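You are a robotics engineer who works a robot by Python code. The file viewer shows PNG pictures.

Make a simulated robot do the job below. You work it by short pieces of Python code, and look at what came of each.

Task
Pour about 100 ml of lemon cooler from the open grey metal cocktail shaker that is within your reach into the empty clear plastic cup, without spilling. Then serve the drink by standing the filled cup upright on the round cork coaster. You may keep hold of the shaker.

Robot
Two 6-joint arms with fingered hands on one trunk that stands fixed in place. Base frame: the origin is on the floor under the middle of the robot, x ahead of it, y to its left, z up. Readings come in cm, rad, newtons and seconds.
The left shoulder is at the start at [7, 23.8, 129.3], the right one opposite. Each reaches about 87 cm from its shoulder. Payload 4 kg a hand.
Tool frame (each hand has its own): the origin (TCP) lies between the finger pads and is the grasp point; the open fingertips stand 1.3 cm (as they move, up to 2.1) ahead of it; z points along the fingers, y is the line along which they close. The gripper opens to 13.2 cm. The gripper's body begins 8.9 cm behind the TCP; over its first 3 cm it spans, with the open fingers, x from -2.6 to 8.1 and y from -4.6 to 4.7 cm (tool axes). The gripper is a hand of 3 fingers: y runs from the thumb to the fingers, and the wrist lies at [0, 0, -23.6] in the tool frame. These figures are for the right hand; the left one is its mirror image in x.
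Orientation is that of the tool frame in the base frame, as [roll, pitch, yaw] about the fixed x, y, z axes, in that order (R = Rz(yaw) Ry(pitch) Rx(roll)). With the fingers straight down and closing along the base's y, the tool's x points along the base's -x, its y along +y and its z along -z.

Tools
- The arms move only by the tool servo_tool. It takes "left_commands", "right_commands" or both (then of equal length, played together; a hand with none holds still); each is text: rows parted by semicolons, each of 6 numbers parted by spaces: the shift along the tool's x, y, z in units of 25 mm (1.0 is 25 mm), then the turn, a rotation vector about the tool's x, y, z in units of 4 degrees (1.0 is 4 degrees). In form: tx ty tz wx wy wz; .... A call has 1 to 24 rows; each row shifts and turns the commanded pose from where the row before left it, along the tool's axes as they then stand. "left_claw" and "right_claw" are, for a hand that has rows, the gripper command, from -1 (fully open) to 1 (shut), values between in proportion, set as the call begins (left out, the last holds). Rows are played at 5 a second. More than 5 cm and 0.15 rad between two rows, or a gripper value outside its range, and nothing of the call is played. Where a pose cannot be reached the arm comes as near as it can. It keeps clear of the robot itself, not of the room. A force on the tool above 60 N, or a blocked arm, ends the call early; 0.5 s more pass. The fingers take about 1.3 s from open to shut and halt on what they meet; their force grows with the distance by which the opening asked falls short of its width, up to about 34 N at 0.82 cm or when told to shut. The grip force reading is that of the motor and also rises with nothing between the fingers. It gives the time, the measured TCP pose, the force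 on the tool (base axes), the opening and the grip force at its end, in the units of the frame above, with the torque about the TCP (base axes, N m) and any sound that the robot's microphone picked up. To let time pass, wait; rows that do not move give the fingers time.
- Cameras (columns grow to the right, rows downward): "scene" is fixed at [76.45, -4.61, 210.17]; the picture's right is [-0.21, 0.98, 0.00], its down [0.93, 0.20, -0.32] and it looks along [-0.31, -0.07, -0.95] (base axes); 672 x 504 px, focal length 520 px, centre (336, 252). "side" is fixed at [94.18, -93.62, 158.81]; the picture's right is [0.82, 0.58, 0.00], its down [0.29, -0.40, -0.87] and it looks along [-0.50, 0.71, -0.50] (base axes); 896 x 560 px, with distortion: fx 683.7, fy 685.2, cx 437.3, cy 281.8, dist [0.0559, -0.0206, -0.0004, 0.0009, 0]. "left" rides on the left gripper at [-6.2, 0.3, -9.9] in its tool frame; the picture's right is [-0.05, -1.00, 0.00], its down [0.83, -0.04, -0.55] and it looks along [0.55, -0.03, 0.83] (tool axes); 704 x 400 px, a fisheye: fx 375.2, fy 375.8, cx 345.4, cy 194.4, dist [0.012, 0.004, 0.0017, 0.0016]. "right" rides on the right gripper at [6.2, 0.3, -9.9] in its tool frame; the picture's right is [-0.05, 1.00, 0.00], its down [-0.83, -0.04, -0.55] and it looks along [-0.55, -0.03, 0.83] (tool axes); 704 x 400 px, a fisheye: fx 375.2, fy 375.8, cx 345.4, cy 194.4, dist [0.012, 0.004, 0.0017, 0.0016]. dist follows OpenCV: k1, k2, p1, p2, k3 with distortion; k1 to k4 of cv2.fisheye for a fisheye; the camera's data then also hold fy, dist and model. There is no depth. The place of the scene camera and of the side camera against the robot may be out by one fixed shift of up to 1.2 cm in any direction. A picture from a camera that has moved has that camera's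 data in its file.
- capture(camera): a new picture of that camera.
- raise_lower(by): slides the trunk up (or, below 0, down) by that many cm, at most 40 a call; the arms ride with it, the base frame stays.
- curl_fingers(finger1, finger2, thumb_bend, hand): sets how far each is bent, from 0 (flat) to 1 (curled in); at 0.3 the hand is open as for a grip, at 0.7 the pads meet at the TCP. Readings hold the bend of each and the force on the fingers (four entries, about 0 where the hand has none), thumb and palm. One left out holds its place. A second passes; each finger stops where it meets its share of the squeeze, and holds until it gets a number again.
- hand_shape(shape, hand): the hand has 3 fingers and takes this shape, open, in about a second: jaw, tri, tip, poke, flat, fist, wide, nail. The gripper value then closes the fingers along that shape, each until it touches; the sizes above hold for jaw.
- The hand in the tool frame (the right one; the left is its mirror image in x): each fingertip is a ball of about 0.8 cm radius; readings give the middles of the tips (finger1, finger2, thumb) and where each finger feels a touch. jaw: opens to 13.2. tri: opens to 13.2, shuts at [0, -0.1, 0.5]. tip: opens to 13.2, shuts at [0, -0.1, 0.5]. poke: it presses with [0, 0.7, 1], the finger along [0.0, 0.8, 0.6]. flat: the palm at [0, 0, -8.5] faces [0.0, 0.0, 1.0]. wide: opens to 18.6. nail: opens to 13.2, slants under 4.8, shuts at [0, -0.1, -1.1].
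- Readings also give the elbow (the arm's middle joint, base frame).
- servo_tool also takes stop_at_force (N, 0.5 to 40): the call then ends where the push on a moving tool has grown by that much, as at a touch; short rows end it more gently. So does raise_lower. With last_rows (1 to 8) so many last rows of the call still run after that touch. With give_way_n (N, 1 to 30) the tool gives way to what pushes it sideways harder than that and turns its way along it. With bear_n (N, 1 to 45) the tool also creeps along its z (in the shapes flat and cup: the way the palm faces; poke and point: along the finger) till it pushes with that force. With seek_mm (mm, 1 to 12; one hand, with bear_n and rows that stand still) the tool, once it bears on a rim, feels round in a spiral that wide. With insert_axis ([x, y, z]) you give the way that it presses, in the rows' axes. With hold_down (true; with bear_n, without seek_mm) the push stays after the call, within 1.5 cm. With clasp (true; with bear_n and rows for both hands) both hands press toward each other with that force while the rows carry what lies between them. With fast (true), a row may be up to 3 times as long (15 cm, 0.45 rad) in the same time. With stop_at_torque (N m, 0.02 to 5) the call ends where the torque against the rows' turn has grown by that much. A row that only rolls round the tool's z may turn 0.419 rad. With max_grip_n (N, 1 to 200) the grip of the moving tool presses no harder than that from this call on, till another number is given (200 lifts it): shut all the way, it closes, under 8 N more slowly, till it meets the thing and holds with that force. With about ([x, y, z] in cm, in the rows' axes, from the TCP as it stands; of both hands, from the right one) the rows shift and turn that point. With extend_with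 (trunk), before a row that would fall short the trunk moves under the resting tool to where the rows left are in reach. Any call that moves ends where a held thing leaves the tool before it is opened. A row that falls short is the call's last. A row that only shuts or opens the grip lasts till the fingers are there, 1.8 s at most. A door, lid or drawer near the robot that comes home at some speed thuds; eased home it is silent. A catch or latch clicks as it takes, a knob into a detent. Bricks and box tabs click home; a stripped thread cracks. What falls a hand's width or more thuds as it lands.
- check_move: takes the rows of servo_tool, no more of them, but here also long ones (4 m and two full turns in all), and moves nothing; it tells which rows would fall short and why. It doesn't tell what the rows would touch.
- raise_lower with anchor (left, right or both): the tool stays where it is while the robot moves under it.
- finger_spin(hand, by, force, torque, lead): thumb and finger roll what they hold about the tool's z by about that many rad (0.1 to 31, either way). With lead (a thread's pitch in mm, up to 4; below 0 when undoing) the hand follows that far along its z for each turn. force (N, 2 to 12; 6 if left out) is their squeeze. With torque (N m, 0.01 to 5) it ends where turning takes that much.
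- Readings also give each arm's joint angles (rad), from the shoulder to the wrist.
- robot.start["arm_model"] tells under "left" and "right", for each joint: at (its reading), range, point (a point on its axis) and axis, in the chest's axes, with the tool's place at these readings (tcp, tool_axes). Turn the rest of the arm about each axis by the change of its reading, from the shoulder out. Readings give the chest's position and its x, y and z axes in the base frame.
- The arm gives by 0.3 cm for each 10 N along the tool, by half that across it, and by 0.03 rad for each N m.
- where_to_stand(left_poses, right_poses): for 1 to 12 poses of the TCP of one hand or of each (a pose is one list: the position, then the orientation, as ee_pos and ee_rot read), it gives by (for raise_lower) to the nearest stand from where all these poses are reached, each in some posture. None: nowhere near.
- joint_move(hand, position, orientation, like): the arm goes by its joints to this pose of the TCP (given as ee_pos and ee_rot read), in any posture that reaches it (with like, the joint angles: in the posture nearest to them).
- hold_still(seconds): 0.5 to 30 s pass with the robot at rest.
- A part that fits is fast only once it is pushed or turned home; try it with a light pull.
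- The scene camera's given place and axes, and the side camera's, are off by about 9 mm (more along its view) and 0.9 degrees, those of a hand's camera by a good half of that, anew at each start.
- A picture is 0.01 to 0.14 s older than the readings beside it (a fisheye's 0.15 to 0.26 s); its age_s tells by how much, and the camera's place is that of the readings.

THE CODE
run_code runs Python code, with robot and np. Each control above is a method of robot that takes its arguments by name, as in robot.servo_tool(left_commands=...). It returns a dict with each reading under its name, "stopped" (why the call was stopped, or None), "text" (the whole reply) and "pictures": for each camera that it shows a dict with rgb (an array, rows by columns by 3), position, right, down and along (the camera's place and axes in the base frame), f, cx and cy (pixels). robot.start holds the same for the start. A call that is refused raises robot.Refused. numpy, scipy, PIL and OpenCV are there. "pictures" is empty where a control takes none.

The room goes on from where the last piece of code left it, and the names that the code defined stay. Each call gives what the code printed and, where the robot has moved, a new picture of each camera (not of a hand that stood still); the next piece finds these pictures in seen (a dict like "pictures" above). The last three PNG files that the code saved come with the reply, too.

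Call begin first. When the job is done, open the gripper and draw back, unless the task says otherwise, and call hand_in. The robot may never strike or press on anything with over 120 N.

Request:
begin()

```text
The code runs in /workdir/runs/start0.
time: 0.0
left_ee_pos: [31.24, 32.68, 128.85]
left_ee_rot: [-3.139, 0.0, -3.141]
left_force: [0.5, 0.1, -0.2]
left_wrist_torque: [0.0, -0.02, 0.01]
left_opening: 13.21
left_grasp_force: 0.2
left_shape: jaw
left_bend: [0.3, 0.3, 0.3]
left_finger forces: [0.0, 0.0, 0.0, 0.1, 0.0, 0.1]
left_fingertips: [[-1.21, 7.41, 0.49], [1.24, 7.41, 0.4], [0.01, -7.55, 0.34]]
left_joint angles: [0.342, 2.56, 0.0, 2.18, -0.552, 1.393, -1.246]
left_elbow: [0.75, 41.04, 155.61]
right_ee_pos: [34.7, -43.76, 137.44]
right_ee_rot: [-3.141, 0.0, -3.141]
right_force: [-0.4, 0.5, -0.4]
right_wrist_torque: [-0.03, 0.01, -0.01]
right_opening: 13.2
right_grasp_force: 0.1
right_shape: jaw
right_bend: [0.3, 0.3, 0.3]
right_finger forces: [0.1, 0.0, 0.0, 0.1, 0.0, 0.1]
right_fingertips: [[1.2, 7.39, 0.52], [-1.2, 7.51, 0.44], [0.06, -7.56, 0.31]]
right_joint angles: [0.255, 2.443, 0.0, 1.695, -0.682, 1.73, 1.651]
right_elbow: [3.72, -44.55, 154.06]
trunk travel left (down, up): [-73.9, 20.1]
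chest position: [0.22, -0.02, 129.28]
chest axes: [[1.0, 0.0, -0.0011], [0.0, 1.0, 0.0002], [0.0011, -0.0002, 1.0]]
at 0 s; pictures: scene, right, left, side
```

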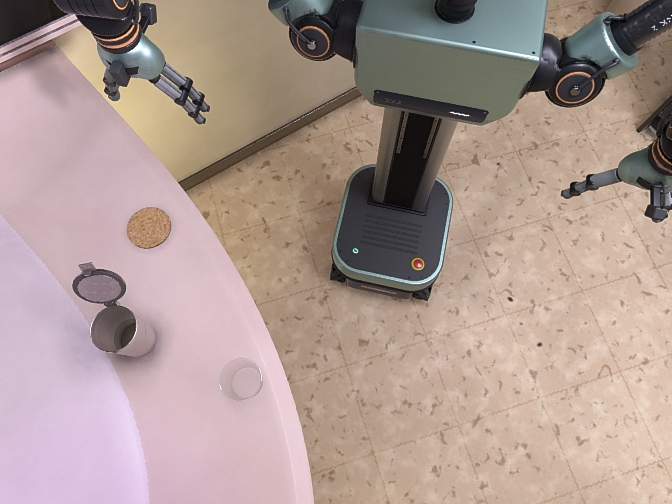

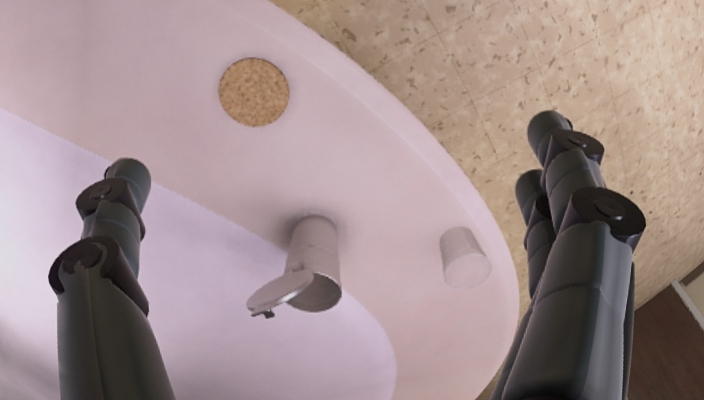

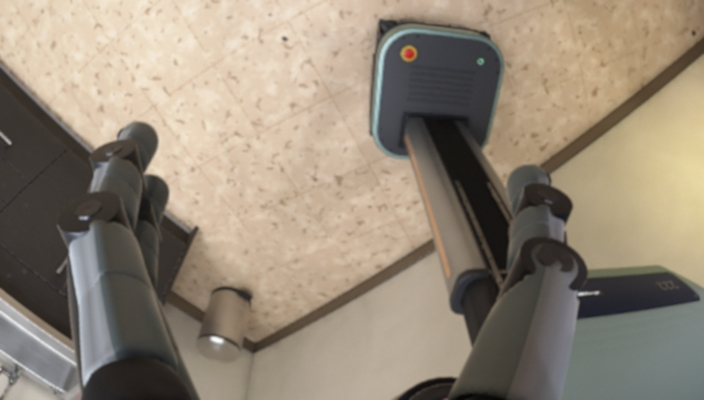

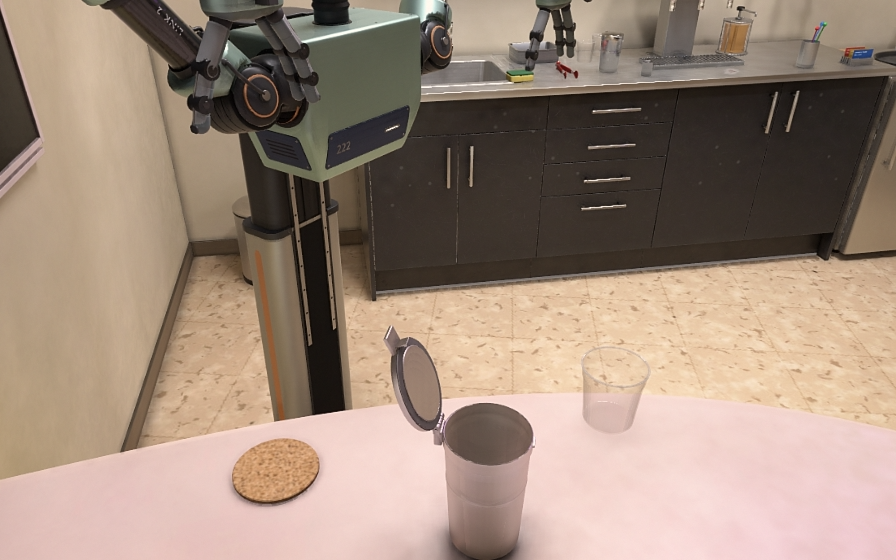

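```python
import cv2, json
from PIL import Image
S=robot.start
print(S.keys())
for k,p in S['pictures'].items():
    print(k,{a:(b if a!='rgb' else b.shape) for a,b in p.items()})
print(S['arm_model'])
def crop(p,x0,y0,x1,y1,s,name):
    im=p['rgb'][y0:y1,x0:x1]
    im=cv2.resize(im,None,fx=s,fy=s,interpolation=cv2.INTER_CUBIC)
    Image.fromarray(im).save(name)
P0=S['pictures']
crop(P0['scene'],50,190,290,420,4,'a.png')
crop(P0['side'],360,310,680,560,4,'b.png')
crop(P0['right'],200,40,520,340,3,'c.png')
```

```text
dict_keys(['stopped', 'text', 'time', 'left_ee_pos', 'left_ee_rot', 'left_force', 'left_wrist_torque', 'left_opening', 'left_grasp_force', 'left_shape', 'left_bend', 'left_finger forces', 'left_fingertips', 'left_joint angles', 'left_elbow', 'right_ee_pos', 'right_ee_rot', 'right_force', 'right_wrist_torque', 'right_opening', 'right_grasp_force', 'right_shape', 'right_bend', 'right_finger forces', 'right_fingertips', 'right_joint angles', 'right_elbow', 'trunk travel left (down, up)', 'chest position', 'chest axes', 'pictures', 'arm_model'])
scene {'position': array([ 76.45,  -4.61, 210.17]), 'right': array([-0.2115,  0.9774,  0.    ]), 'down': array([ 0.9262,  0.2004, -0.3195]), 'along': array([-0.3123, -0.0676, -0.9476]), 'f': 520.4, 'cx': 336.0, 'cy': 252.0, 'age_s': 0.096, 'rgb': (504, 672, 3)}
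right {'position': array([ 28.28, -43.39, 147.19]), 'right': array([ 5.100e-02,  9.987e-01, -5.000e-04]), 'down': array([ 0.8307, -0.0422,  0.5551]), 'along': array([ 0.5544, -0.0287, -0.8318]), 'f': 375.2, 'cx': 345.4, 'cy': 194.4, 'fy': 375.8, 'dist': array([0.012 , 0.004 , 0.0017, 0.0016]), 'model': 'fisheye', 'age_s': 0.232, 'rgb': (400, 704, 3)}
left {'position': array([ 37.61,  33.04, 138.73]), 'right': array([ 0.0503, -0.9987,  0.0035]), 'down': array([-0.8304, -0.0398,  0.5558]), 'along': array([-0.5549, -0.0309, -0.8313]), 'f': 375.2, 'cx': 345.4, 'cy': 194.4, 'fy': 375.8, 'dist': array([0.012 , 0.004 , 0.0017, 0.0016]), 'model': 'fisheye', 'age_s': 0.22, 'rgb': (400, 704, 3)}
side {'position': array([ 94.18, -93.62, 158.81]), 'right': array([0.8167, 0.577 , 0.    ]), 'down': array([ 0.286 , -0.4048, -0.8685]), 'along': array([-0.5012,  0.7094, -0.4956]), 'f': 683.7, 'cx': 437.3, 'cy': 281.8, 'fy': 685.2, 'dist': array([ 0.0559, -0.0206, -0.0004,  0.0009,  0.    ]), 'model': 'radial', 'age_s': 0.064, 'rgb': (560, 896, 3)}
{'left': {'at': [0.34243, 2.56005, 0.0, 2.18044, -0.551, 1.39242, -1.24599], 'range': [[-1.15192, 2.96706], [-0.40143, 2.56563], [0.0, 0.0], [0.03491, 2.51327], [-2.86234, 2.86234], [-2.00713, 2.00713], [-3.00197, 3.00197]], 'point': [[6.86, 16.82, 0.05], [6.86, 23.8, 0.04], [4.16, 29.08, 7.61], [0.66, 41.41, 26.27], [11.0, 39.59, 27.01], [31.02, 32.84, 23.28], [31.03, 32.82, 17.78]], 'axis': [[0.0, -1.0, 0.0002], [0.9416, 0.0001, 0.3368], [0.0, 0.0, 0.0], [0.185, 0.8355, -0.5175], [-0.9331, 0.3146, 0.1742], [0.3191, 0.9477, -0.0022], [-0.0024, 0.0032, 1.0]], 'slides': [False, False, False, False, False, False, False], 'tcp': [31.08, 32.76, -0.36], 'tool_axes': [[-1.0, 0.0, -0.0024], [0.0, 1.0, -0.0032], [0.0024, -0.0032, -1.0]]}, 'right': {'at':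 [0.25429, 2.44311, 0.0, 1.69489, -0.68155, 1.7291, 1.65143], 'range': [[-1.15192, 2.96706], [-0.40143, 2.56563], [0.0, 0.0], [0.03491, 2.51327], [-2.86234, 2.86234], [-2.00713, 2.00713], [-3.00197, 3.00197]], 'point': [[6.86, -16.75, 0.05], [6.86, -23.73, 0.06], [5.0, -29.92, 7.18], [3.56, -44.34, 24.57], [13.28, -45.45, 28.47], [34.39, -43.74, 31.88], [34.39, -43.74, 26.38]], 'axis': [[0.0, -1.0, 0.0002], [-0.9676, -0.0001, -0.2526], [0.0, 0.0, 0.0], [-0.1624, 0.766, 0.622], [0.9841, 0.0796, 0.159], [-0.0806, 0.9967, 0.0], [0.0013, 0.0001, -1.0]], 'slides': [False, False, False, False, False, False, False], 'tcp': [34.42, -43.74, 8.24], 'tool_axes': [[-1.0, 0.0, -0.0013], [0.0, 1.0, 0.0001], [0.0013, 0.0001, -1.0]]}}
at 0 s; pictures: a.png, b.png, c.png
```

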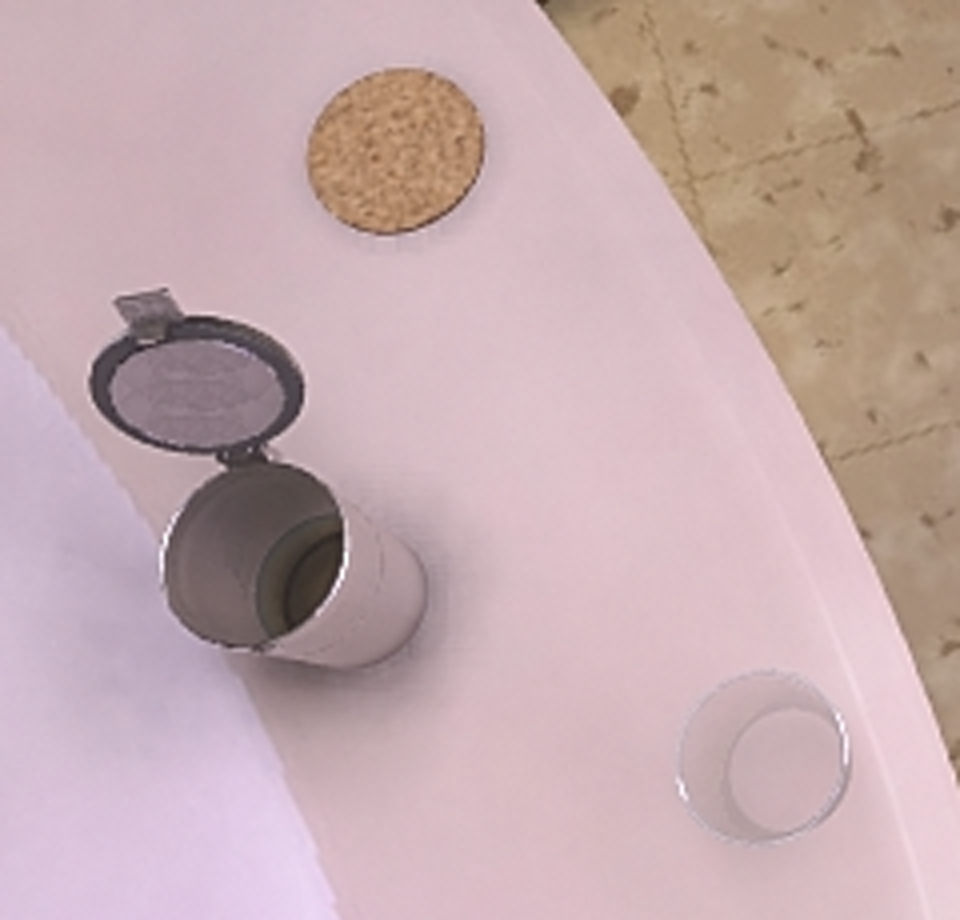

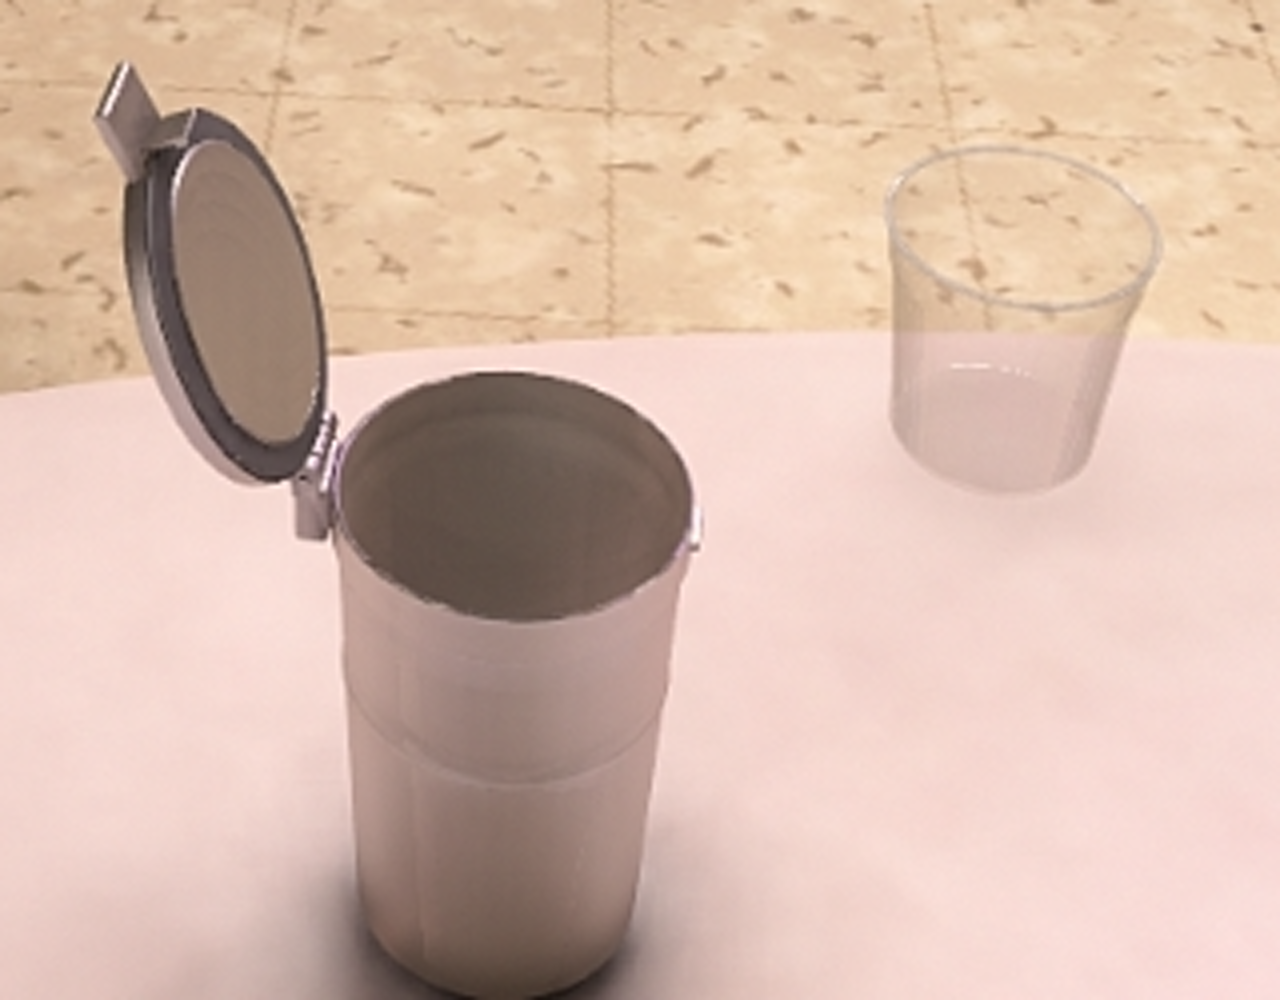

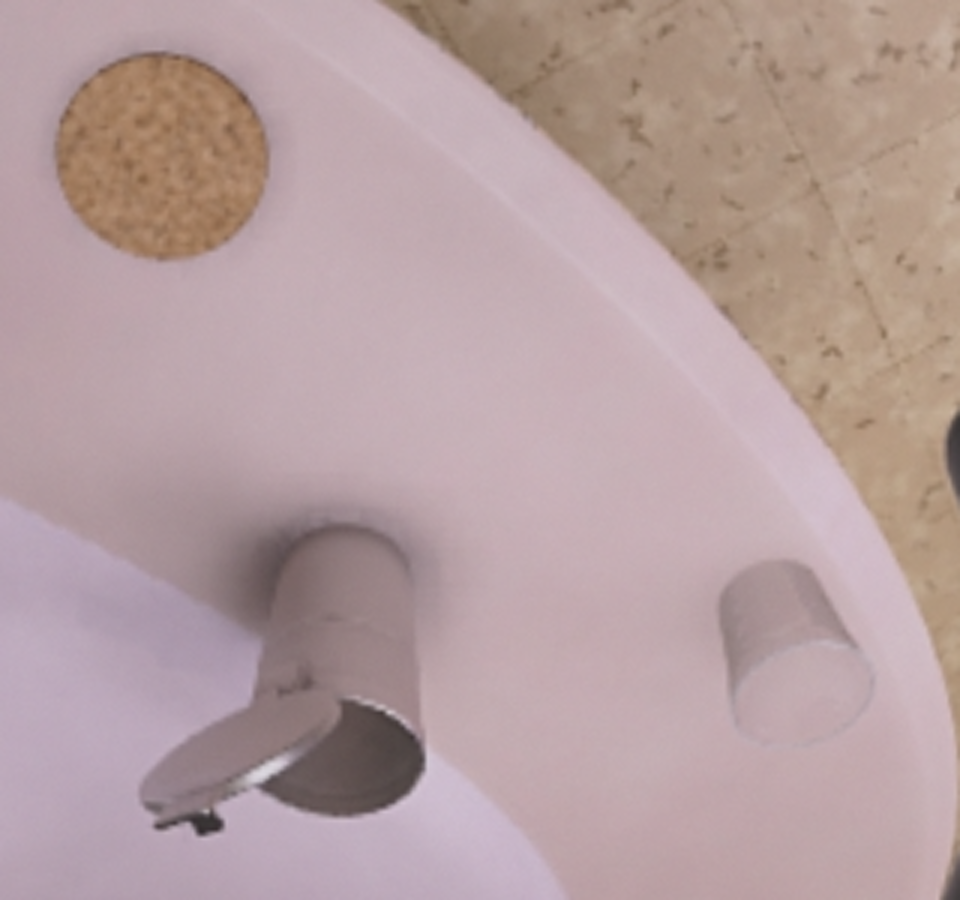

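```python
from scipy.spatial.transform import Rotation as Rot
from scipy.optimize import least_squares
def camR(p): return np.array([p['right'],p['down'],p['along']])
def proj(p,X):
    X=np.atleast_2d(X).astype(float)
    c=(X-p['position'])@camR(p).T
    f=p['f'];fy=p.get('fy',f)
    m=p.get('model')
    x=c[:,0]/c[:,2];y=c[:,1]/c[:,2]
    if m=='fisheye':
        r=np.hypot(c[:,0],c[:,1]);th=np.arctan2(r,c[:,2]);k=p['dist']
        td=th*(1+k[0]*th**2+k[1]*th**4+k[2]*th**6+k[3]*th**8)
        x=td*c[:,0]/np.maximum(r,1e-9);y=td*c[:,1]/np.maximum(r,1e-9)
    elif m=='radial':
        k1,k2,p1,p2,k3=p['dist'];r2=x*x+y*y
        g=1+k1*r2+k2*r2**2+k3*r2**3
        x,y=x*g+2*p1*x*y+p2*(r2+2*x*x),y*g+p1*(r2+2*y*y)+2*p2*x*y
    return np.c_[f*x+p['cx'],fy*y+p['cy']]
def ray(p,uv):
    f=p['f'];fy=p.get('fy',f);m=p.get('model')
    K=np.array([[f,0,p['cx']],[0,fy,p['cy']],[0,0,1.]])
    uv=np.array(uv,float)
    if m=='fisheye':
        x=(uv[0]-p['cx'])/f;y=(uv[1]-p['cy'])/fy;td=np.hypot(x,y);th=td;k=p['dist']
        for i in range(20): th=td/(1+k[0]*th**2+k[1]*th**4+k[2]*th**6+k[3]*th**8)
        d=np.array([np.sin(th)*x/td,np.sin(th)*y/td,np.cos(th)])
    elif m=='radial':
        q=cv2.undistortPoints(uv.reshape(1,1,2),K,np.array(p['dist']))[0,0];d=np.array([q[0],q[1],1])
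    else: d=np.array([(uv[0]-p['cx'])/f,(uv[1]-p['cy'])/fy,1])
    d=camR(p).T@d
    return d/np.linalg.norm(d)
def tri(obs):
    A=np.zeros((3,3));b=np.zeros(3)
    for p,uv in obs:
        d=ray(p,uv);M=np.eye(3)-np.outer(d,d);A+=M;b+=M@p['position']
    X=np.linalg.solve(A,b)
    return X,[np.round(proj(p,X)[0]-uv,1) for p,uv in obs]
def onz(p,uv,z):
    d=ray(p,uv);return p['position']+d*(z-p['position'][2])/d[2]
sc,sd,rr=P0['scene'],P0['side'],P0['right']
print('coaster',tri([(sc,(149,227.5)),(sd,(276,470)),(rr,(254,91.5))]))
print('cup rim',tri([(sc,(241,379)),(sd,(615.5,367)),(rr,(467.5,271))]))
print('cup base',tri([(sc,(246,383)),(sd,(608,416))]))
print('shaker rim',tri([(sc,(113.5,328.5)),(sd,(488.5,434)),(rr,(312,291))]))
print('hinge',tri([(sc,(111,304)),(sd,(440,428)),(rr,(298,269))]))
print('lid tab',tri([(sc,(85.5,264)),(sd,(388,332))]))
print('catch',tri([(sc,(116,352)),(sd,(534,443))]))
```

```text
coaster (array([ 43.26853659, -55.98303264,  98.75315785]), [array([-1.2,  0.8]), array([-5.3, -0.1]), array([4.8, 0.6])])
cup rim (array([ 71.91734025, -24.86303129, 106.44416735]), [array([-2. ,  1.1]), array([-6.3,  5.2]), array([6.1, 2.9])])
cup base (array([ 72.17929378, -24.58153308,  99.45618915]), [array([-0. ,  1.6]), array([-2.5, -0.9])])
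shaker rim (array([ 68.21135246, -49.53655428, 112.16832127]), [array([-0.3,  1.1]), array([-8.2,  3.1]), array([4.3, 3.1])])
hinge (array([ 63.78287372, -51.31969262, 112.12374951]), [array([1.4, 1.2]), array([-6.9,  1.7]), array([1.7, 3.3])])
lid tab (array([ 59.50902124, -52.99806765, 123.2277018 ]), [array([0.4, 1.7]), array([-3. , -1.4])])
catch (array([ 72.50216072, -47.36861947, 112.28939672]), [array([-0. ,  2.3]), array([-4.3, -1.6])])
at 0 s; pictures: none, as the robot has not moved
```

```python
last=dict(S)
def upd(r):
    global last
    for k,v in r.items():
        if k!='pictures': last[k]=v
    if r.get('stopped'): print('STOPPED:',r['stopped'])
    return r
def pose(h,r=None):
    r=r or last
    return np.array(r[h+'_ee_pos'],float),Rot.from_euler('xyz',r[h+'_ee_rot']).as_matrix()
def eul(R): return Rot.from_matrix(R).as_euler('xyz')
def rows_from(p,R,way):
    out=[]
    for q,Q in way:
        t=R.T@(q-p)/2.5; w=Rot.from_matrix(R.T@Q).as_rotvec()/np.radians(4)
        out.append(' '.join('%.5f'%v for v in np.r_[t,w])); p,R=q,Q
    return out
def interp(p,R,q,Q,step=2.5,astep=0.1,ease=True,n=None):
    w=Rot.from_matrix(R.T@Q).as_rotvec()
    k=1.57 if ease else 1
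    if n is None: n=max(1,int(np.ceil(k*max(np.linalg.norm(q-p)/step,np.linalg.norm(w)/astep))))
    s=np.arange(1,n+1)/n
    if ease: s=0.5-0.5*np.cos(np.pi*s)
    return [(p+(q-p)*a,R@Rot.from_rotvec(w*a).as_matrix()) for a in s]
def play(h,way,start=None,**kw):
    p,R=start or pose(h)
    rows=rows_from(p,R,way)
    for i in range(0,len(rows),24):
        r=upd(robot.servo_tool(**{h+'_commands':'; '.join(rows[i:i+24])},**kw))
        if r['stopped']: break
    return r
def move(h,q,Q=None,step=3.5,astep=0.13,ease=True,**kw):
    p,R=pose(h);Q=R if Q is None else Q
    r=play(h,interp(p,R,np.array(q,float),Q,step,astep,ease),**kw)
    p,R=pose(h)
    print(h,'at',p,'err',np.round(p-q,2),'ang',round(np.degrees(Rot.from_matrix(R.T@Q).magnitude()),2),'F',r.get(h+'_force'),'J',r.get(h+'_joint angles'),'chest',r['chest position'][2])
    return r
def check(h,poses):
    p,R=pose(h)
    r=robot.check_move(**{h+'_commands':'; '.join(rows_from(p,R,poses))})
    print(r['text'])
def sideR(yaw,pitch=0):
    y,t=np.radians(yaw),np.radians(pitch)
    z=np.array([np.cos(y)*np.cos(t),np.sin(y)*np.cos(t),-np.sin(t)])
    x=np.array([np.cos(y)*np.sin(t),np.sin(y)*np.sin(t),np.cos(t)])
    return np.c_[x,np.cross(z,x),z]
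AM=S['arm_model']
def fk(h,q,chest):
    m=AM[h];R=np.eye(3);t=np.zeros(3);pts=[]
    for i in range(7):
        a=np.array(m['axis'][i],float);c=np.array(m['point'][i],float)
        pts.append(R@c+t)
        if np.linalg.norm(a)<.5: continue
        Ri=Rot.from_rotvec(a/np.linalg.norm(a)*(q[i]-m['at'][i])).as_matrix()
        t=t+R@(c-Ri@c);R=R@Ri
    return R@np.array(m['tcp'])+t+chest,R@np.array(m['tool_axes']).T,np.array(pts)+chest
def ik(h,p,R,q0,chest):
    idx=[0,1,3,4,5,6];rg=np.array(AM[h]['range'])[idx]
    def f(v):
        q=np.zeros(7);q[idx]=v;a,B,_=fk(h,q,chest)
        return np.r_[a-p,20*Rot.from_matrix(B.T@R).as_rotvec()]
    s=least_squares(f,np.clip(np.array(q0)[idx],rg[:,0]+1e-4,rg[:,1]-1e-4),bounds=(rg[:,0],rg[:,1]))
    q=np.zeros(7);q[idx]=s.x
    return q,np.linalg.norm(s.fun)
np.set_printoptions(precision=3,suppress=True,linewidth=160)
for zc in (129.3,119,109):
  ch=np.array([.22,-.02,zc]);print('chest',zc)
  for yaw in (0,24):
    for pit in (10,25):
      q=np.array(S['right_joint angles']);p,R=pose('right')
      G=sideR(yaw,pit)
      for a,B in interp(p,R,np.array([68.2,-49.5,106]),G,8,.3): q,e=ik('right',a,B,q,ch)
      print(' grasp',yaw,pit,q,round(e,2),fk('right',q,ch)[2][[3,5]].round(0).tolist())
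      ax=np.array([np.cos(np.radians(yaw)),np.sin(np.radians(yaw)),0]);d=np.array([-ax[1],ax[0],0])
      G2=Rot.from_rotvec(-ax*np.radians(80)).as_matrix()@G
      for a,B in interp(np.array([68.2,-49.5,106]),G,np.array([72,-24.8,112])-8*d,G2,8,.3): q,e=ik('right',a,B,q,ch)
      print('   pour',q,round(e,2),fk('right',q,ch)[2][[3,5]].round(0).tolist())
for uv in [(50,40),(120,115),(185,190),(250,290),(290,390),(313,500)]: print(onz(sc,uv,98.5))
```

```text
chest 129.3
 grasp 0 10 [-0.853  2.566  0.     1.669 -2.862  0.506  0.834] 10.75 [[29.0, -41.0, 145.0], [50.0, -41.0, 121.0]]
   pour [-0.535  2.566  0.     1.96  -2.862  0.475 -0.571] 14.64 [[23.0, -41.0, 151.0], [46.0, -36.0, 129.0]]
 grasp 0 25 [-0.748  2.364  0.     1.608 -2.862  0.14   0.529] 6.29 [[25.0, -46.0, 144.0], [49.0, -48.0, 124.0]]
   pour [-0.562  2.566  0.     1.992 -2.862  0.609 -0.483] 14.65 [[24.0, -41.0, 151.0], [45.0, -36.0, 127.0]]
 grasp 24 10 [-1.152  2.266  0.     1.26   1.582  0.939  2.131] 1.34 [[27.0, -48.0, 135.0], [46.0, -58.0, 112.0]]
   pour [-1.032  2.566  0.     1.574  2.156  0.994  0.382] 4.74 [[32.0, -41.0, 141.0], [50.0, -43.0, 115.0]]
 grasp 24 25 [-1.075  2.289  0.     1.217  1.267  0.734  2.417] 0.0 [[27.0, -48.0, 137.0], [49.0, -58.0, 116.0]]
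   pour [-0.953  2.566  0.     1.707  2.397  0.943  0.197] 7.1 [[31.0, -41.0, 143.0], [48.0, -41.0, 116.0]]
chest 119
 grasp 0 10 [ 0.236  0.972  0.     1.693 -2.364  0.49  -1.356] 0.0 [[14.0, -50.0, 102.0], [45.0, -50.0, 110.0]]
   pour [ 0.481  0.395  0.     1.855 -2.862  0.809 -2.813] 3.64 [[23.0, -36.0, 94.0], [48.0, -34.0, 114.0]]
 grasp 0 25 [-0.509  2.211  0.     1.669 -2.862  0.101  0.363] 2.42 [[19.0, -49.0, 134.0], [47.0, -49.0, 119.0]]
   pour [-0.398  2.566  0.     2.019 -2.862  0.599 -0.532] 12.17 [[20.0, -41.0, 143.0], [44.0, -35.0, 123.0]]
 grasp 24 10 [-0.86   2.175  0.     1.319  1.31   0.803  2.316] 0.0 [[23.0, -50.0, 129.0], [47.0, -59.0, 110.0]]
   pour [-0.799  2.566  0.     1.654  2.183  0.852  0.387] 3.17 [[28.0, -41.0, 136.0], [51.0, -41.0, 113.0]]
 grasp 24 25 [-0.742  2.213  0.     1.311  0.844  0.595  2.76 ] 0.0 [[22.0, -49.0, 131.0], [49.0, -58.0, 116.0]]
   pour [-0.721  2.566  0.     1.78   2.465  0.809  0.153] 5.83 [[27.0, -41.0, 137.0], [49.0, -39.0, 114.0]]
chest 109
 grasp 0 10 [-0.198  1.946  0.     1.772 -2.862  0.168  0.101] 2.98 [[12.0, -54.0, 120.0], [43.0, -50.0, 113.0]]
   pour [-0.23   2.566  0.     1.958 -2.862  0.39  -0.626] 9.61 [[16.0, -41.0, 135.0], [44.0, -36.0, 120.0]]
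 grasp 0 25 [-0.363  2.244  0.     1.638 -1.903  0.062 -0.563] 0.0 [[17.0, -49.0, 127.0], [47.0, -49.0, 116.0]]
   pour [-0.251  2.566  0.     2.002 -2.862  0.542 -0.581] 10.9 [[17.0, -41.0, 134.0], [43.0, -36.0, 118.0]]
 grasp 24 10 [-0.56   2.129  0.     1.362  0.968  0.64   2.634] 0.0 [[19.0, -51.0, 122.0], [47.0, -59.0, 110.0]]
   pour [-0.586  2.566  0.     1.665  2.127  0.684  0.486] 2.97 [[24.0, -41.0, 130.0], [51.0, -41.0, 112.0]]
 grasp 24 25 [-0.544  2.215  0.     1.307  0.612  0.595  3.002] 1.36 [[20.0, -49.0, 124.0], [48.0, -58.0, 114.0]]
   pour [-0.514  2.566  0.     1.785  2.47   0.64   0.177] 5.75 [[23.0, -41.0, 131.0], [49.0, -39.0, 113.0]]
[ -1.879 -98.378  98.5  ]
[ 15.882 -72.64   98.5  ]
[ 32.093 -50.661  98.5  ]
[ 52.33  -29.279  98.5  ]
[ 71.258 -15.52   98.5  ]
[90.505 -6.163 98.5  ]
at 0 s; pictures: none, as the robot has not moved
```

```python
for uv in [(185,192),(270,146),(358,99)]: print('wall',onz(sc,uv,0))
for uv in [(130,452),(192,256)]: print('wall side',onz(sd,uv,0))
def iks(h,p,R,chest,n=12,seed=0):
    rng=np.random.default_rng(seed);rg=np.array(AM[h]['range']);out=[]
    for i in range(n):
        q0=np.array([.3,.6,0,1.3,rng.uniform(-2.7,2.7),rng.uniform(-1,1),rng.uniform(-2.8,2.8)])
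        q,e=ik(h,np.array(p,float),R,q0,chest)
        if e<.05 and not any(np.abs(q-o).max()<.05 for o in out): out.append(q)
    return out
def tiltR(G,dyaw,deg):
    d=np.array([np.cos(np.radians(dyaw)),np.sin(np.radians(dyaw)),0])
    return Rot.from_rotvec(np.cross([0,0,1],d)*np.radians(deg)).as_matrix()@G
for zc in (129.3,137):
    ch=np.array([.22,-.02,zc]);print('chest',zc)
    G=sideR(24,5)
    for nm,p,R in [('pre',[68.2-12*.91,-49.5-12*.41,106],G),('grasp',[68.2,-49.5,105],G),('pour0',[76,-34,112],G),('pour',[75,-32,112],tiltR(G,114,80)),('pourb',[73.4,-32.6,112],tiltR(sideR(10,5),100,80)),
                   ('cup',[72,-24.8,103],sideR(0,45)),('coaster',[43,-56,103],sideR(-40,45)),('coaster2',[43,-56,103],sideR(-30,60)),('look',[55,-49,125],sideR(0,45)),('look2',[64,-49,128],sideR(0,50))]:
        for q in iks('right',p,R,ch,8): print(' ',nm,q.round(2),fk('right',q,ch)[2][[3,5]].round(0).tolist())
```

```text
wall [ -6.098 -90.987   0.   ]
wall [-36.464 -59.95    0.   ]
wall [-69.68  -25.586  -0.   ]
wall side [-83.678 -14.396   0.   ]
wall side [-181.227   84.248    0.   ]
chest 129.3
  pre [-0.24  1.24  0.    1.33 -0.02  0.68  2.76] [[8.0, -54.0, 118.0], [36.0, -64.0, 108.0]]
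  pre [-1.04  1.9   0.    1.33  1.26  1.06  2.09] [[18.0, -54.0, 132.0], [36.0, -64.0, 108.0]]
  grasp [ 0.35  0.8   0.    1.09  2.18 -0.76  0.09] [[18.0, -47.0, 109.0], [47.0, -59.0, 107.0]]
  pour0 [ 0.53  0.49  0.    1.34 -1.74  0.67 -2.46] [[24.0, -39.0, 107.0], [54.0, -44.0, 114.0]]
  pour0 [ 0.53  0.49  0.    1.34  1.4  -0.67  0.68] [[24.0, -39.0, 107.0], [54.0, -44.0, 114.0]]
  pour [ 0.44  0.43  0.    1.47  1.26 -0.52 -0.6 ] [[22.0, -37.0, 104.0], [53.0, -40.0, 112.0]]
  pour [ 0.44  0.43  0.    1.47 -1.88  0.52  2.54] [[22.0, -37.0, 104.0], [53.0, -40.0, 112.0]]
  pourb [ 0.34  0.35  0.    1.66  0.49 -0.44  0.06] [[20.0, -35.0, 102.0], [50.0, -35.0, 112.0]]
  cup [ 0.59  0.03  0.    1.57  0.03 -1.38  1.57] [[27.0, -25.0, 104.0], [55.0, -25.0, 120.0]]
  look2 [-0.33  2.43  0.    1.45  2.54 -0.64  1.44] [[18.0, -45.0, 151.0], [49.0, -49.0, 146.0]]
  look2 [ 1.1   0.71  0.    1.45  0.68 -1.88  1.49] [[30.0, -45.0, 121.0], [49.0, -49.0, 146.0]]
  look2 [ 1.1   0.71  0.    1.45 -2.46  1.88 -1.65] [[30.0, -45.0, 121.0], [49.0, -49.0, 146.0]]
chest 137
  pre [-0.04  0.97  0.    1.1  -0.38  0.83  2.82] [[9.0, -50.0, 119.0], [36.0, -64.0, 108.0]]
  pre [-0.04  0.97  0.    1.1   2.76 -0.83 -0.32] [[9.0, -50.0, 119.0], [36.0, -64.0, 108.0]]
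  grasp [ 0.43  0.68  0.    0.79 -0.9   0.88  2.96] [[20.0, -44.0, 116.0], [47.0, -59.0, 107.0]]
  grasp [ 0.43  0.68  0.    0.8   2.24 -0.88 -0.18] [[20.0, -44.0, 116.0], [47.0, -59.0, 107.0]]
  pour0 [ 0.49  0.44  0.    1.17 -1.52  0.62 -2.8 ] [[23.0, -37.0, 113.0], [54.0, -44.0, 114.0]]
  pour0 [ 0.49  0.44  0.    1.17  1.62 -0.62  0.35] [[23.0, -37.0, 113.0], [54.0, -44.0, 114.0]]
  pour [ 0.39  0.38  0.    1.3   1.59 -0.46 -1.04] [[21.0, -36.0, 111.0], [53.0, -40.0, 112.0]]
  pour [ 0.39  0.38  0.    1.3  -1.55  0.46  2.1 ] [[21.0, -36.0, 111.0], [53.0, -40.0, 112.0]]
  pourb [ 0.28  0.3   0.    1.5   0.74 -0.25 -0.26] [[18.0, -33.0, 108.0], [50.0, -35.0, 112.0]]
  pourb [ 0.28  0.3   0.    1.5  -2.4   0.25  2.88] [[18.0, -33.0, 108.0], [50.0, -35.0, 112.0]]
  cup [ 0.5   0.03  0.    1.47  0.03 -1.18  1.57] [[25.0, -25.0, 110.0], [55.0, -25.0, 120.0]]
  look2 [-0.42  2.35  0.    1.55  2.38 -0.47  1.54] [[19.0, -46.0, 157.0], [49.0, -49.0, 146.0]]
  look2 [ 0.84  0.79  0.    1.55  0.79 -1.7   1.56] [[26.0, -46.0, 124.0], [49.0, -49.0, 146.0]]
  look2 [ 0.84  0.79  0.    1.55 -2.36  1.7  -1.59] [[26.0, -46.0, 124.0], [49.0, -49.0, 146.0]]
  look2 [-0.42  2.36  0.    1.55 -0.76  0.47 -1.6 ] [[19.0, -46.0, 157.0], [49.0, -49.0, 146.0]]
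at 0 s; pictures: none, as the robot has not moved
```

```python
views=[]
def snap(cam='right',keep=True):
    robot.hold_still(seconds=0.5)
    r=robot.capture(camera=cam);p=r['pictures'][cam]
    if keep: views.append((cam,p))
    return p
views.append(('right',rr))
p,R=pose('right')
check('right',[(np.array([45,-50,135.]),R)])
check('right',[(np.array([50,-52,133.]),R)])
move('right',[46,-51,134.]);v=snap()
crop(v,0,0,704,400,2,'a.png')
```

```text
every row is in reach
right fingertips at the last pose, as now bent (base frame): [[43.7, -42.6, 134.5], [46.1, -42.6, 134.5], [44.9, -57.5, 134.6]]
every row is in reach
right fingertips at the last pose, as now bent (base frame): [[48.7, -44.6, 132.5], [51.1, -44.6, 132.5], [49.9, -59.5, 132.6]]
right at [ 45.85 -51.09 133.78] err [-0.15 -0.09 -0.22] ang 0.14 F [0.2, -0.3, -0.1] J [-0.211, 2.487, 0.0, 1.241, -0.637, 1.623, 1.372] chest 129.28
at 2 s; pictures: scene, right, side, a.png
```

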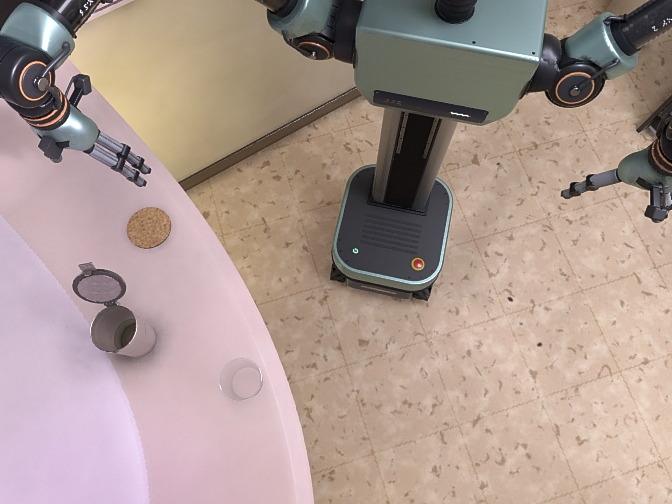

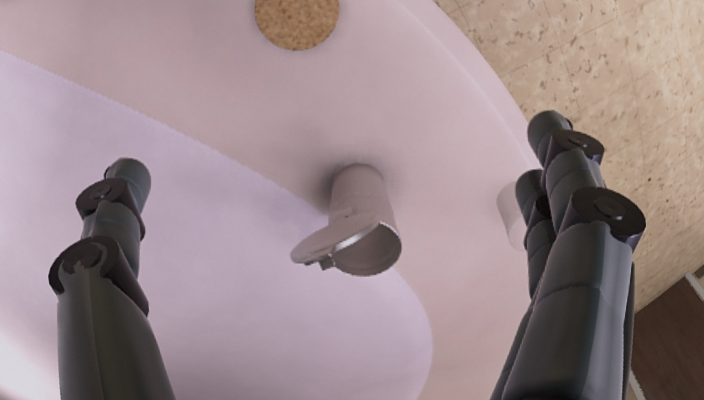

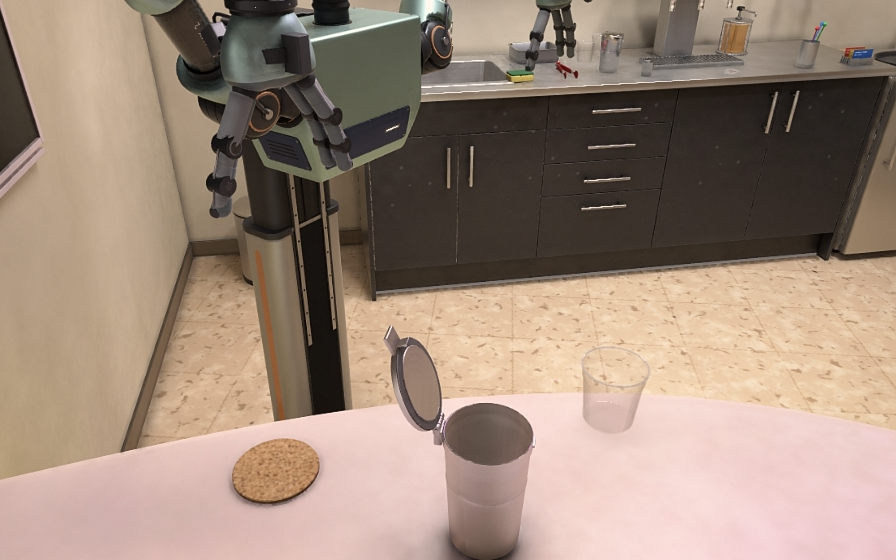

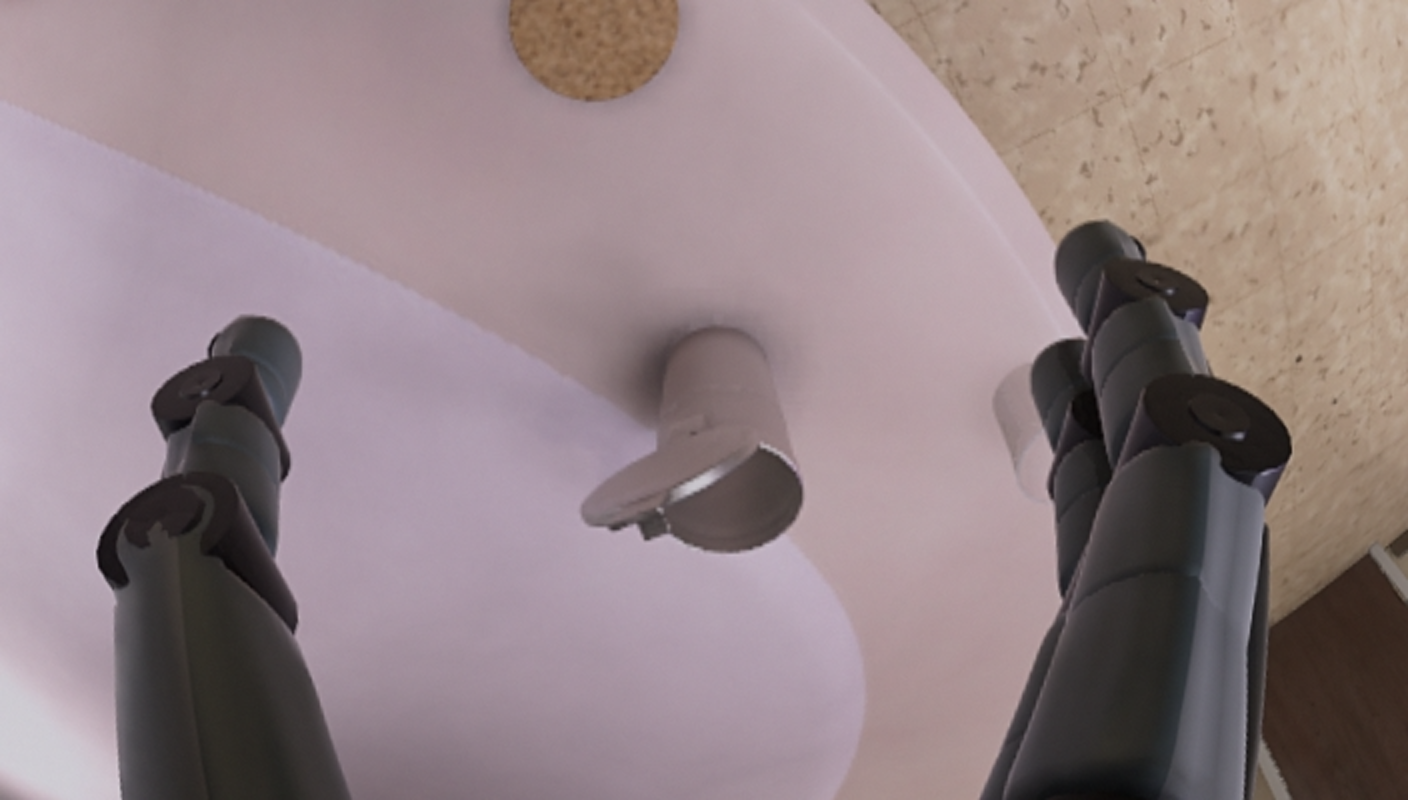

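```python
def mark(p,pts,x0,y0,x1,y1,s,name,col=(255,0,0),rad=3):
    im=cv2.resize(p['rgb'][y0:y1,x0:x1],None,fx=s,fy=s,interpolation=cv2.INTER_CUBIC).copy()
    if len(pts):
      for u,v in proj(p,np.array(pts)):
        if np.isfinite(u+v): cv2.circle(im,(int(round((u-x0+.5)*s-.5)),int(round((v-y0+.5)*s-.5))),rad,col,-1)
    if name: Image.fromarray(im).save(name)
    return im
p,R=pose('right')
pts=[p+R@np.array(t) for t in last['right_fingertips']]+[p+R@np.array([6.2,.3,-9.9]),p+R@np.array([0,0,-23.6])]
mark(seen['side'],pts,160,0,400,240,4,'a.png');mark(seen['scene'],pts,0,0,200,220,4,'b.png')
sd1,sc1=seen['side'],seen['scene'];tips1=pts[:3]
```

```text
at 2 s; pictures: a.png, b.png
```

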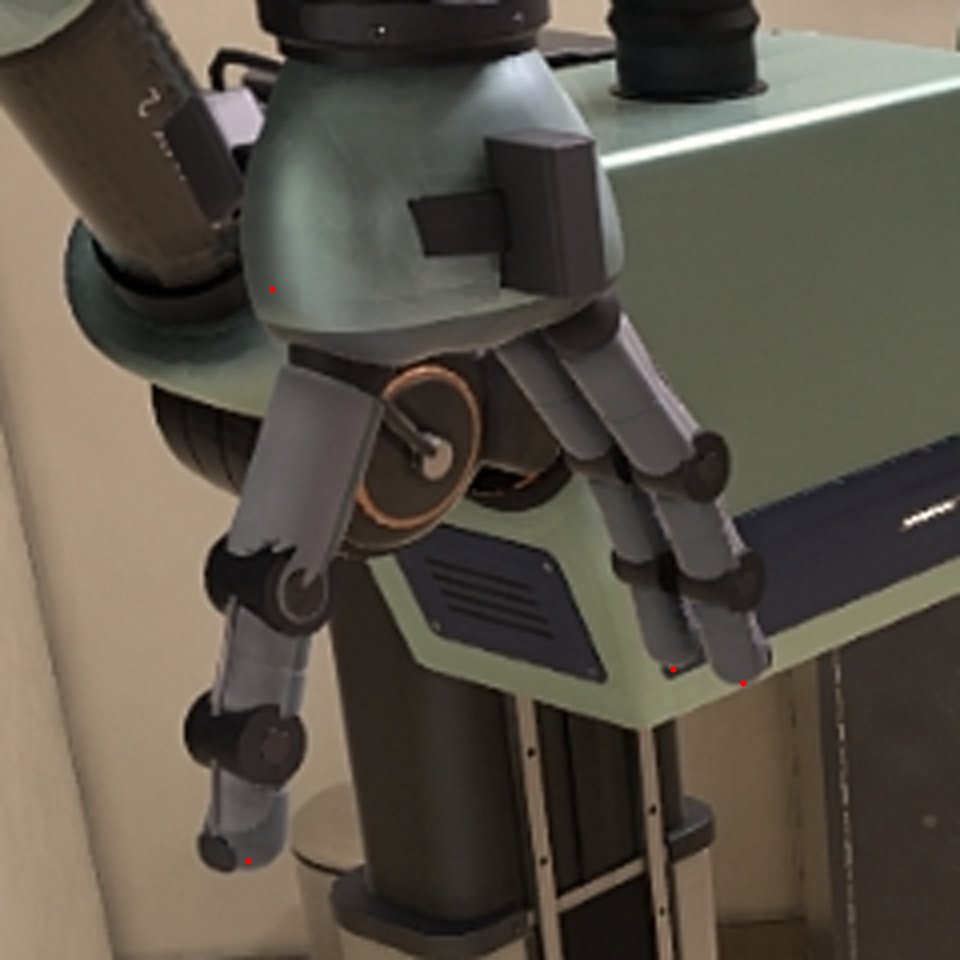

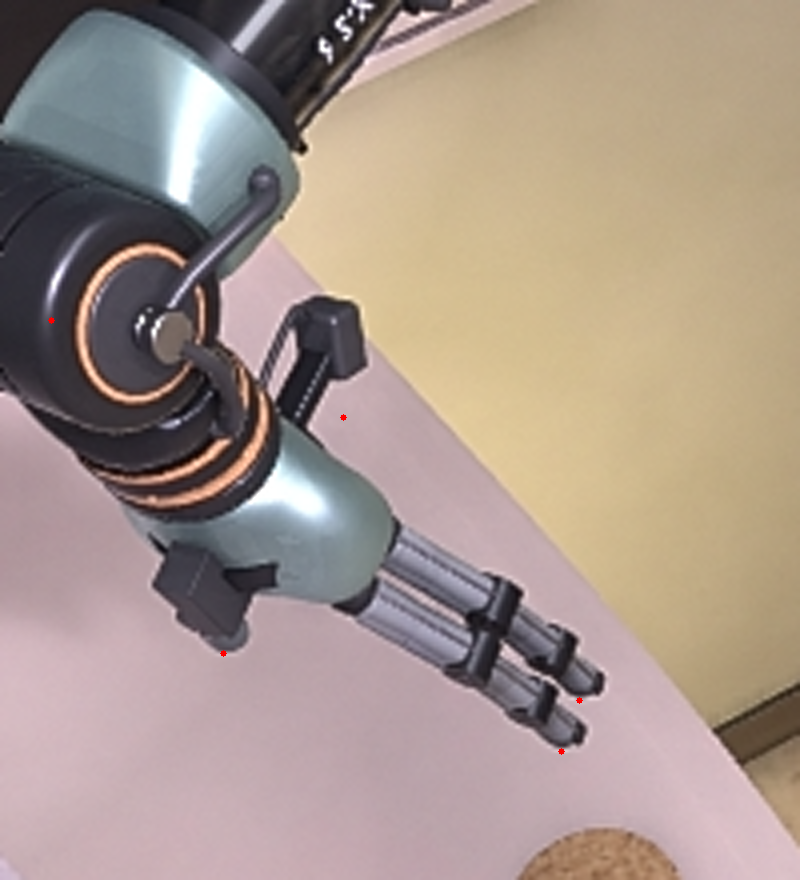

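```python
p,R=pose('right')
def zz(u,v,x0,y0,s): return ((u+.5)/s-.5+x0,(v+.5)/s-.5+y0)
for nm,a,b in [('box',(545,215),(203,590)),('boxtop',(545,141),(181,572)),('f2',(733,650),(562,728)),('f1',(672,638),(582,678)),('th',(250,832),(227,632)),('cam',(215,150),(330,337))]:
    X,e=tri([(sd1,zz(*a,160,0,4)),(sc1,zz(*b,0,0,4))]);print(nm,R.T@(X-p),e)
r=upd(robot.raise_lower(by=6))
print(r['right_ee_pos'],r['chest position'])
ch=np.array(r['chest position'])
for pp,RR in [([50,-45,132],sideR(0,40)),([52,-42,130],sideR(0,30)),([55,-40,130],sideR(0,35))]:
    for q in iks('right',pp,RR,ch,10): print(pp,q.round(2),fk('right',q,ch)[2][[3,5]].round(0).tolist())
```

```text
box [ -3.143   0.228 -12.808] [array([-1.3, -1. ]), array([0.5, 0.9])]
boxtop [ -3.288   0.321 -14.3  ] [array([-1.2, -1. ]), array([0.5, 0.9])]
f2 [-0.629  7.683 -0.368] [array([-1. , -0.6]), array([0.3, 0.7])]
f1 [ 1.671  7.729 -0.243] [array([-1.5, -1. ]), array([0.4, 1.1])]
th [ 0.598 -7.18  -0.258] [array([-2.1, -1.3]), array([0.6, 1.2])]
cam [  7.751   0.568 -12.76 ] [array([0.4, 0.3]), array([-0.2, -0.3])]
[46.01, -51.25, 139.68] [0.16, 0.01, 135.03]
at 4 s; pictures: scene, right, left, side
```

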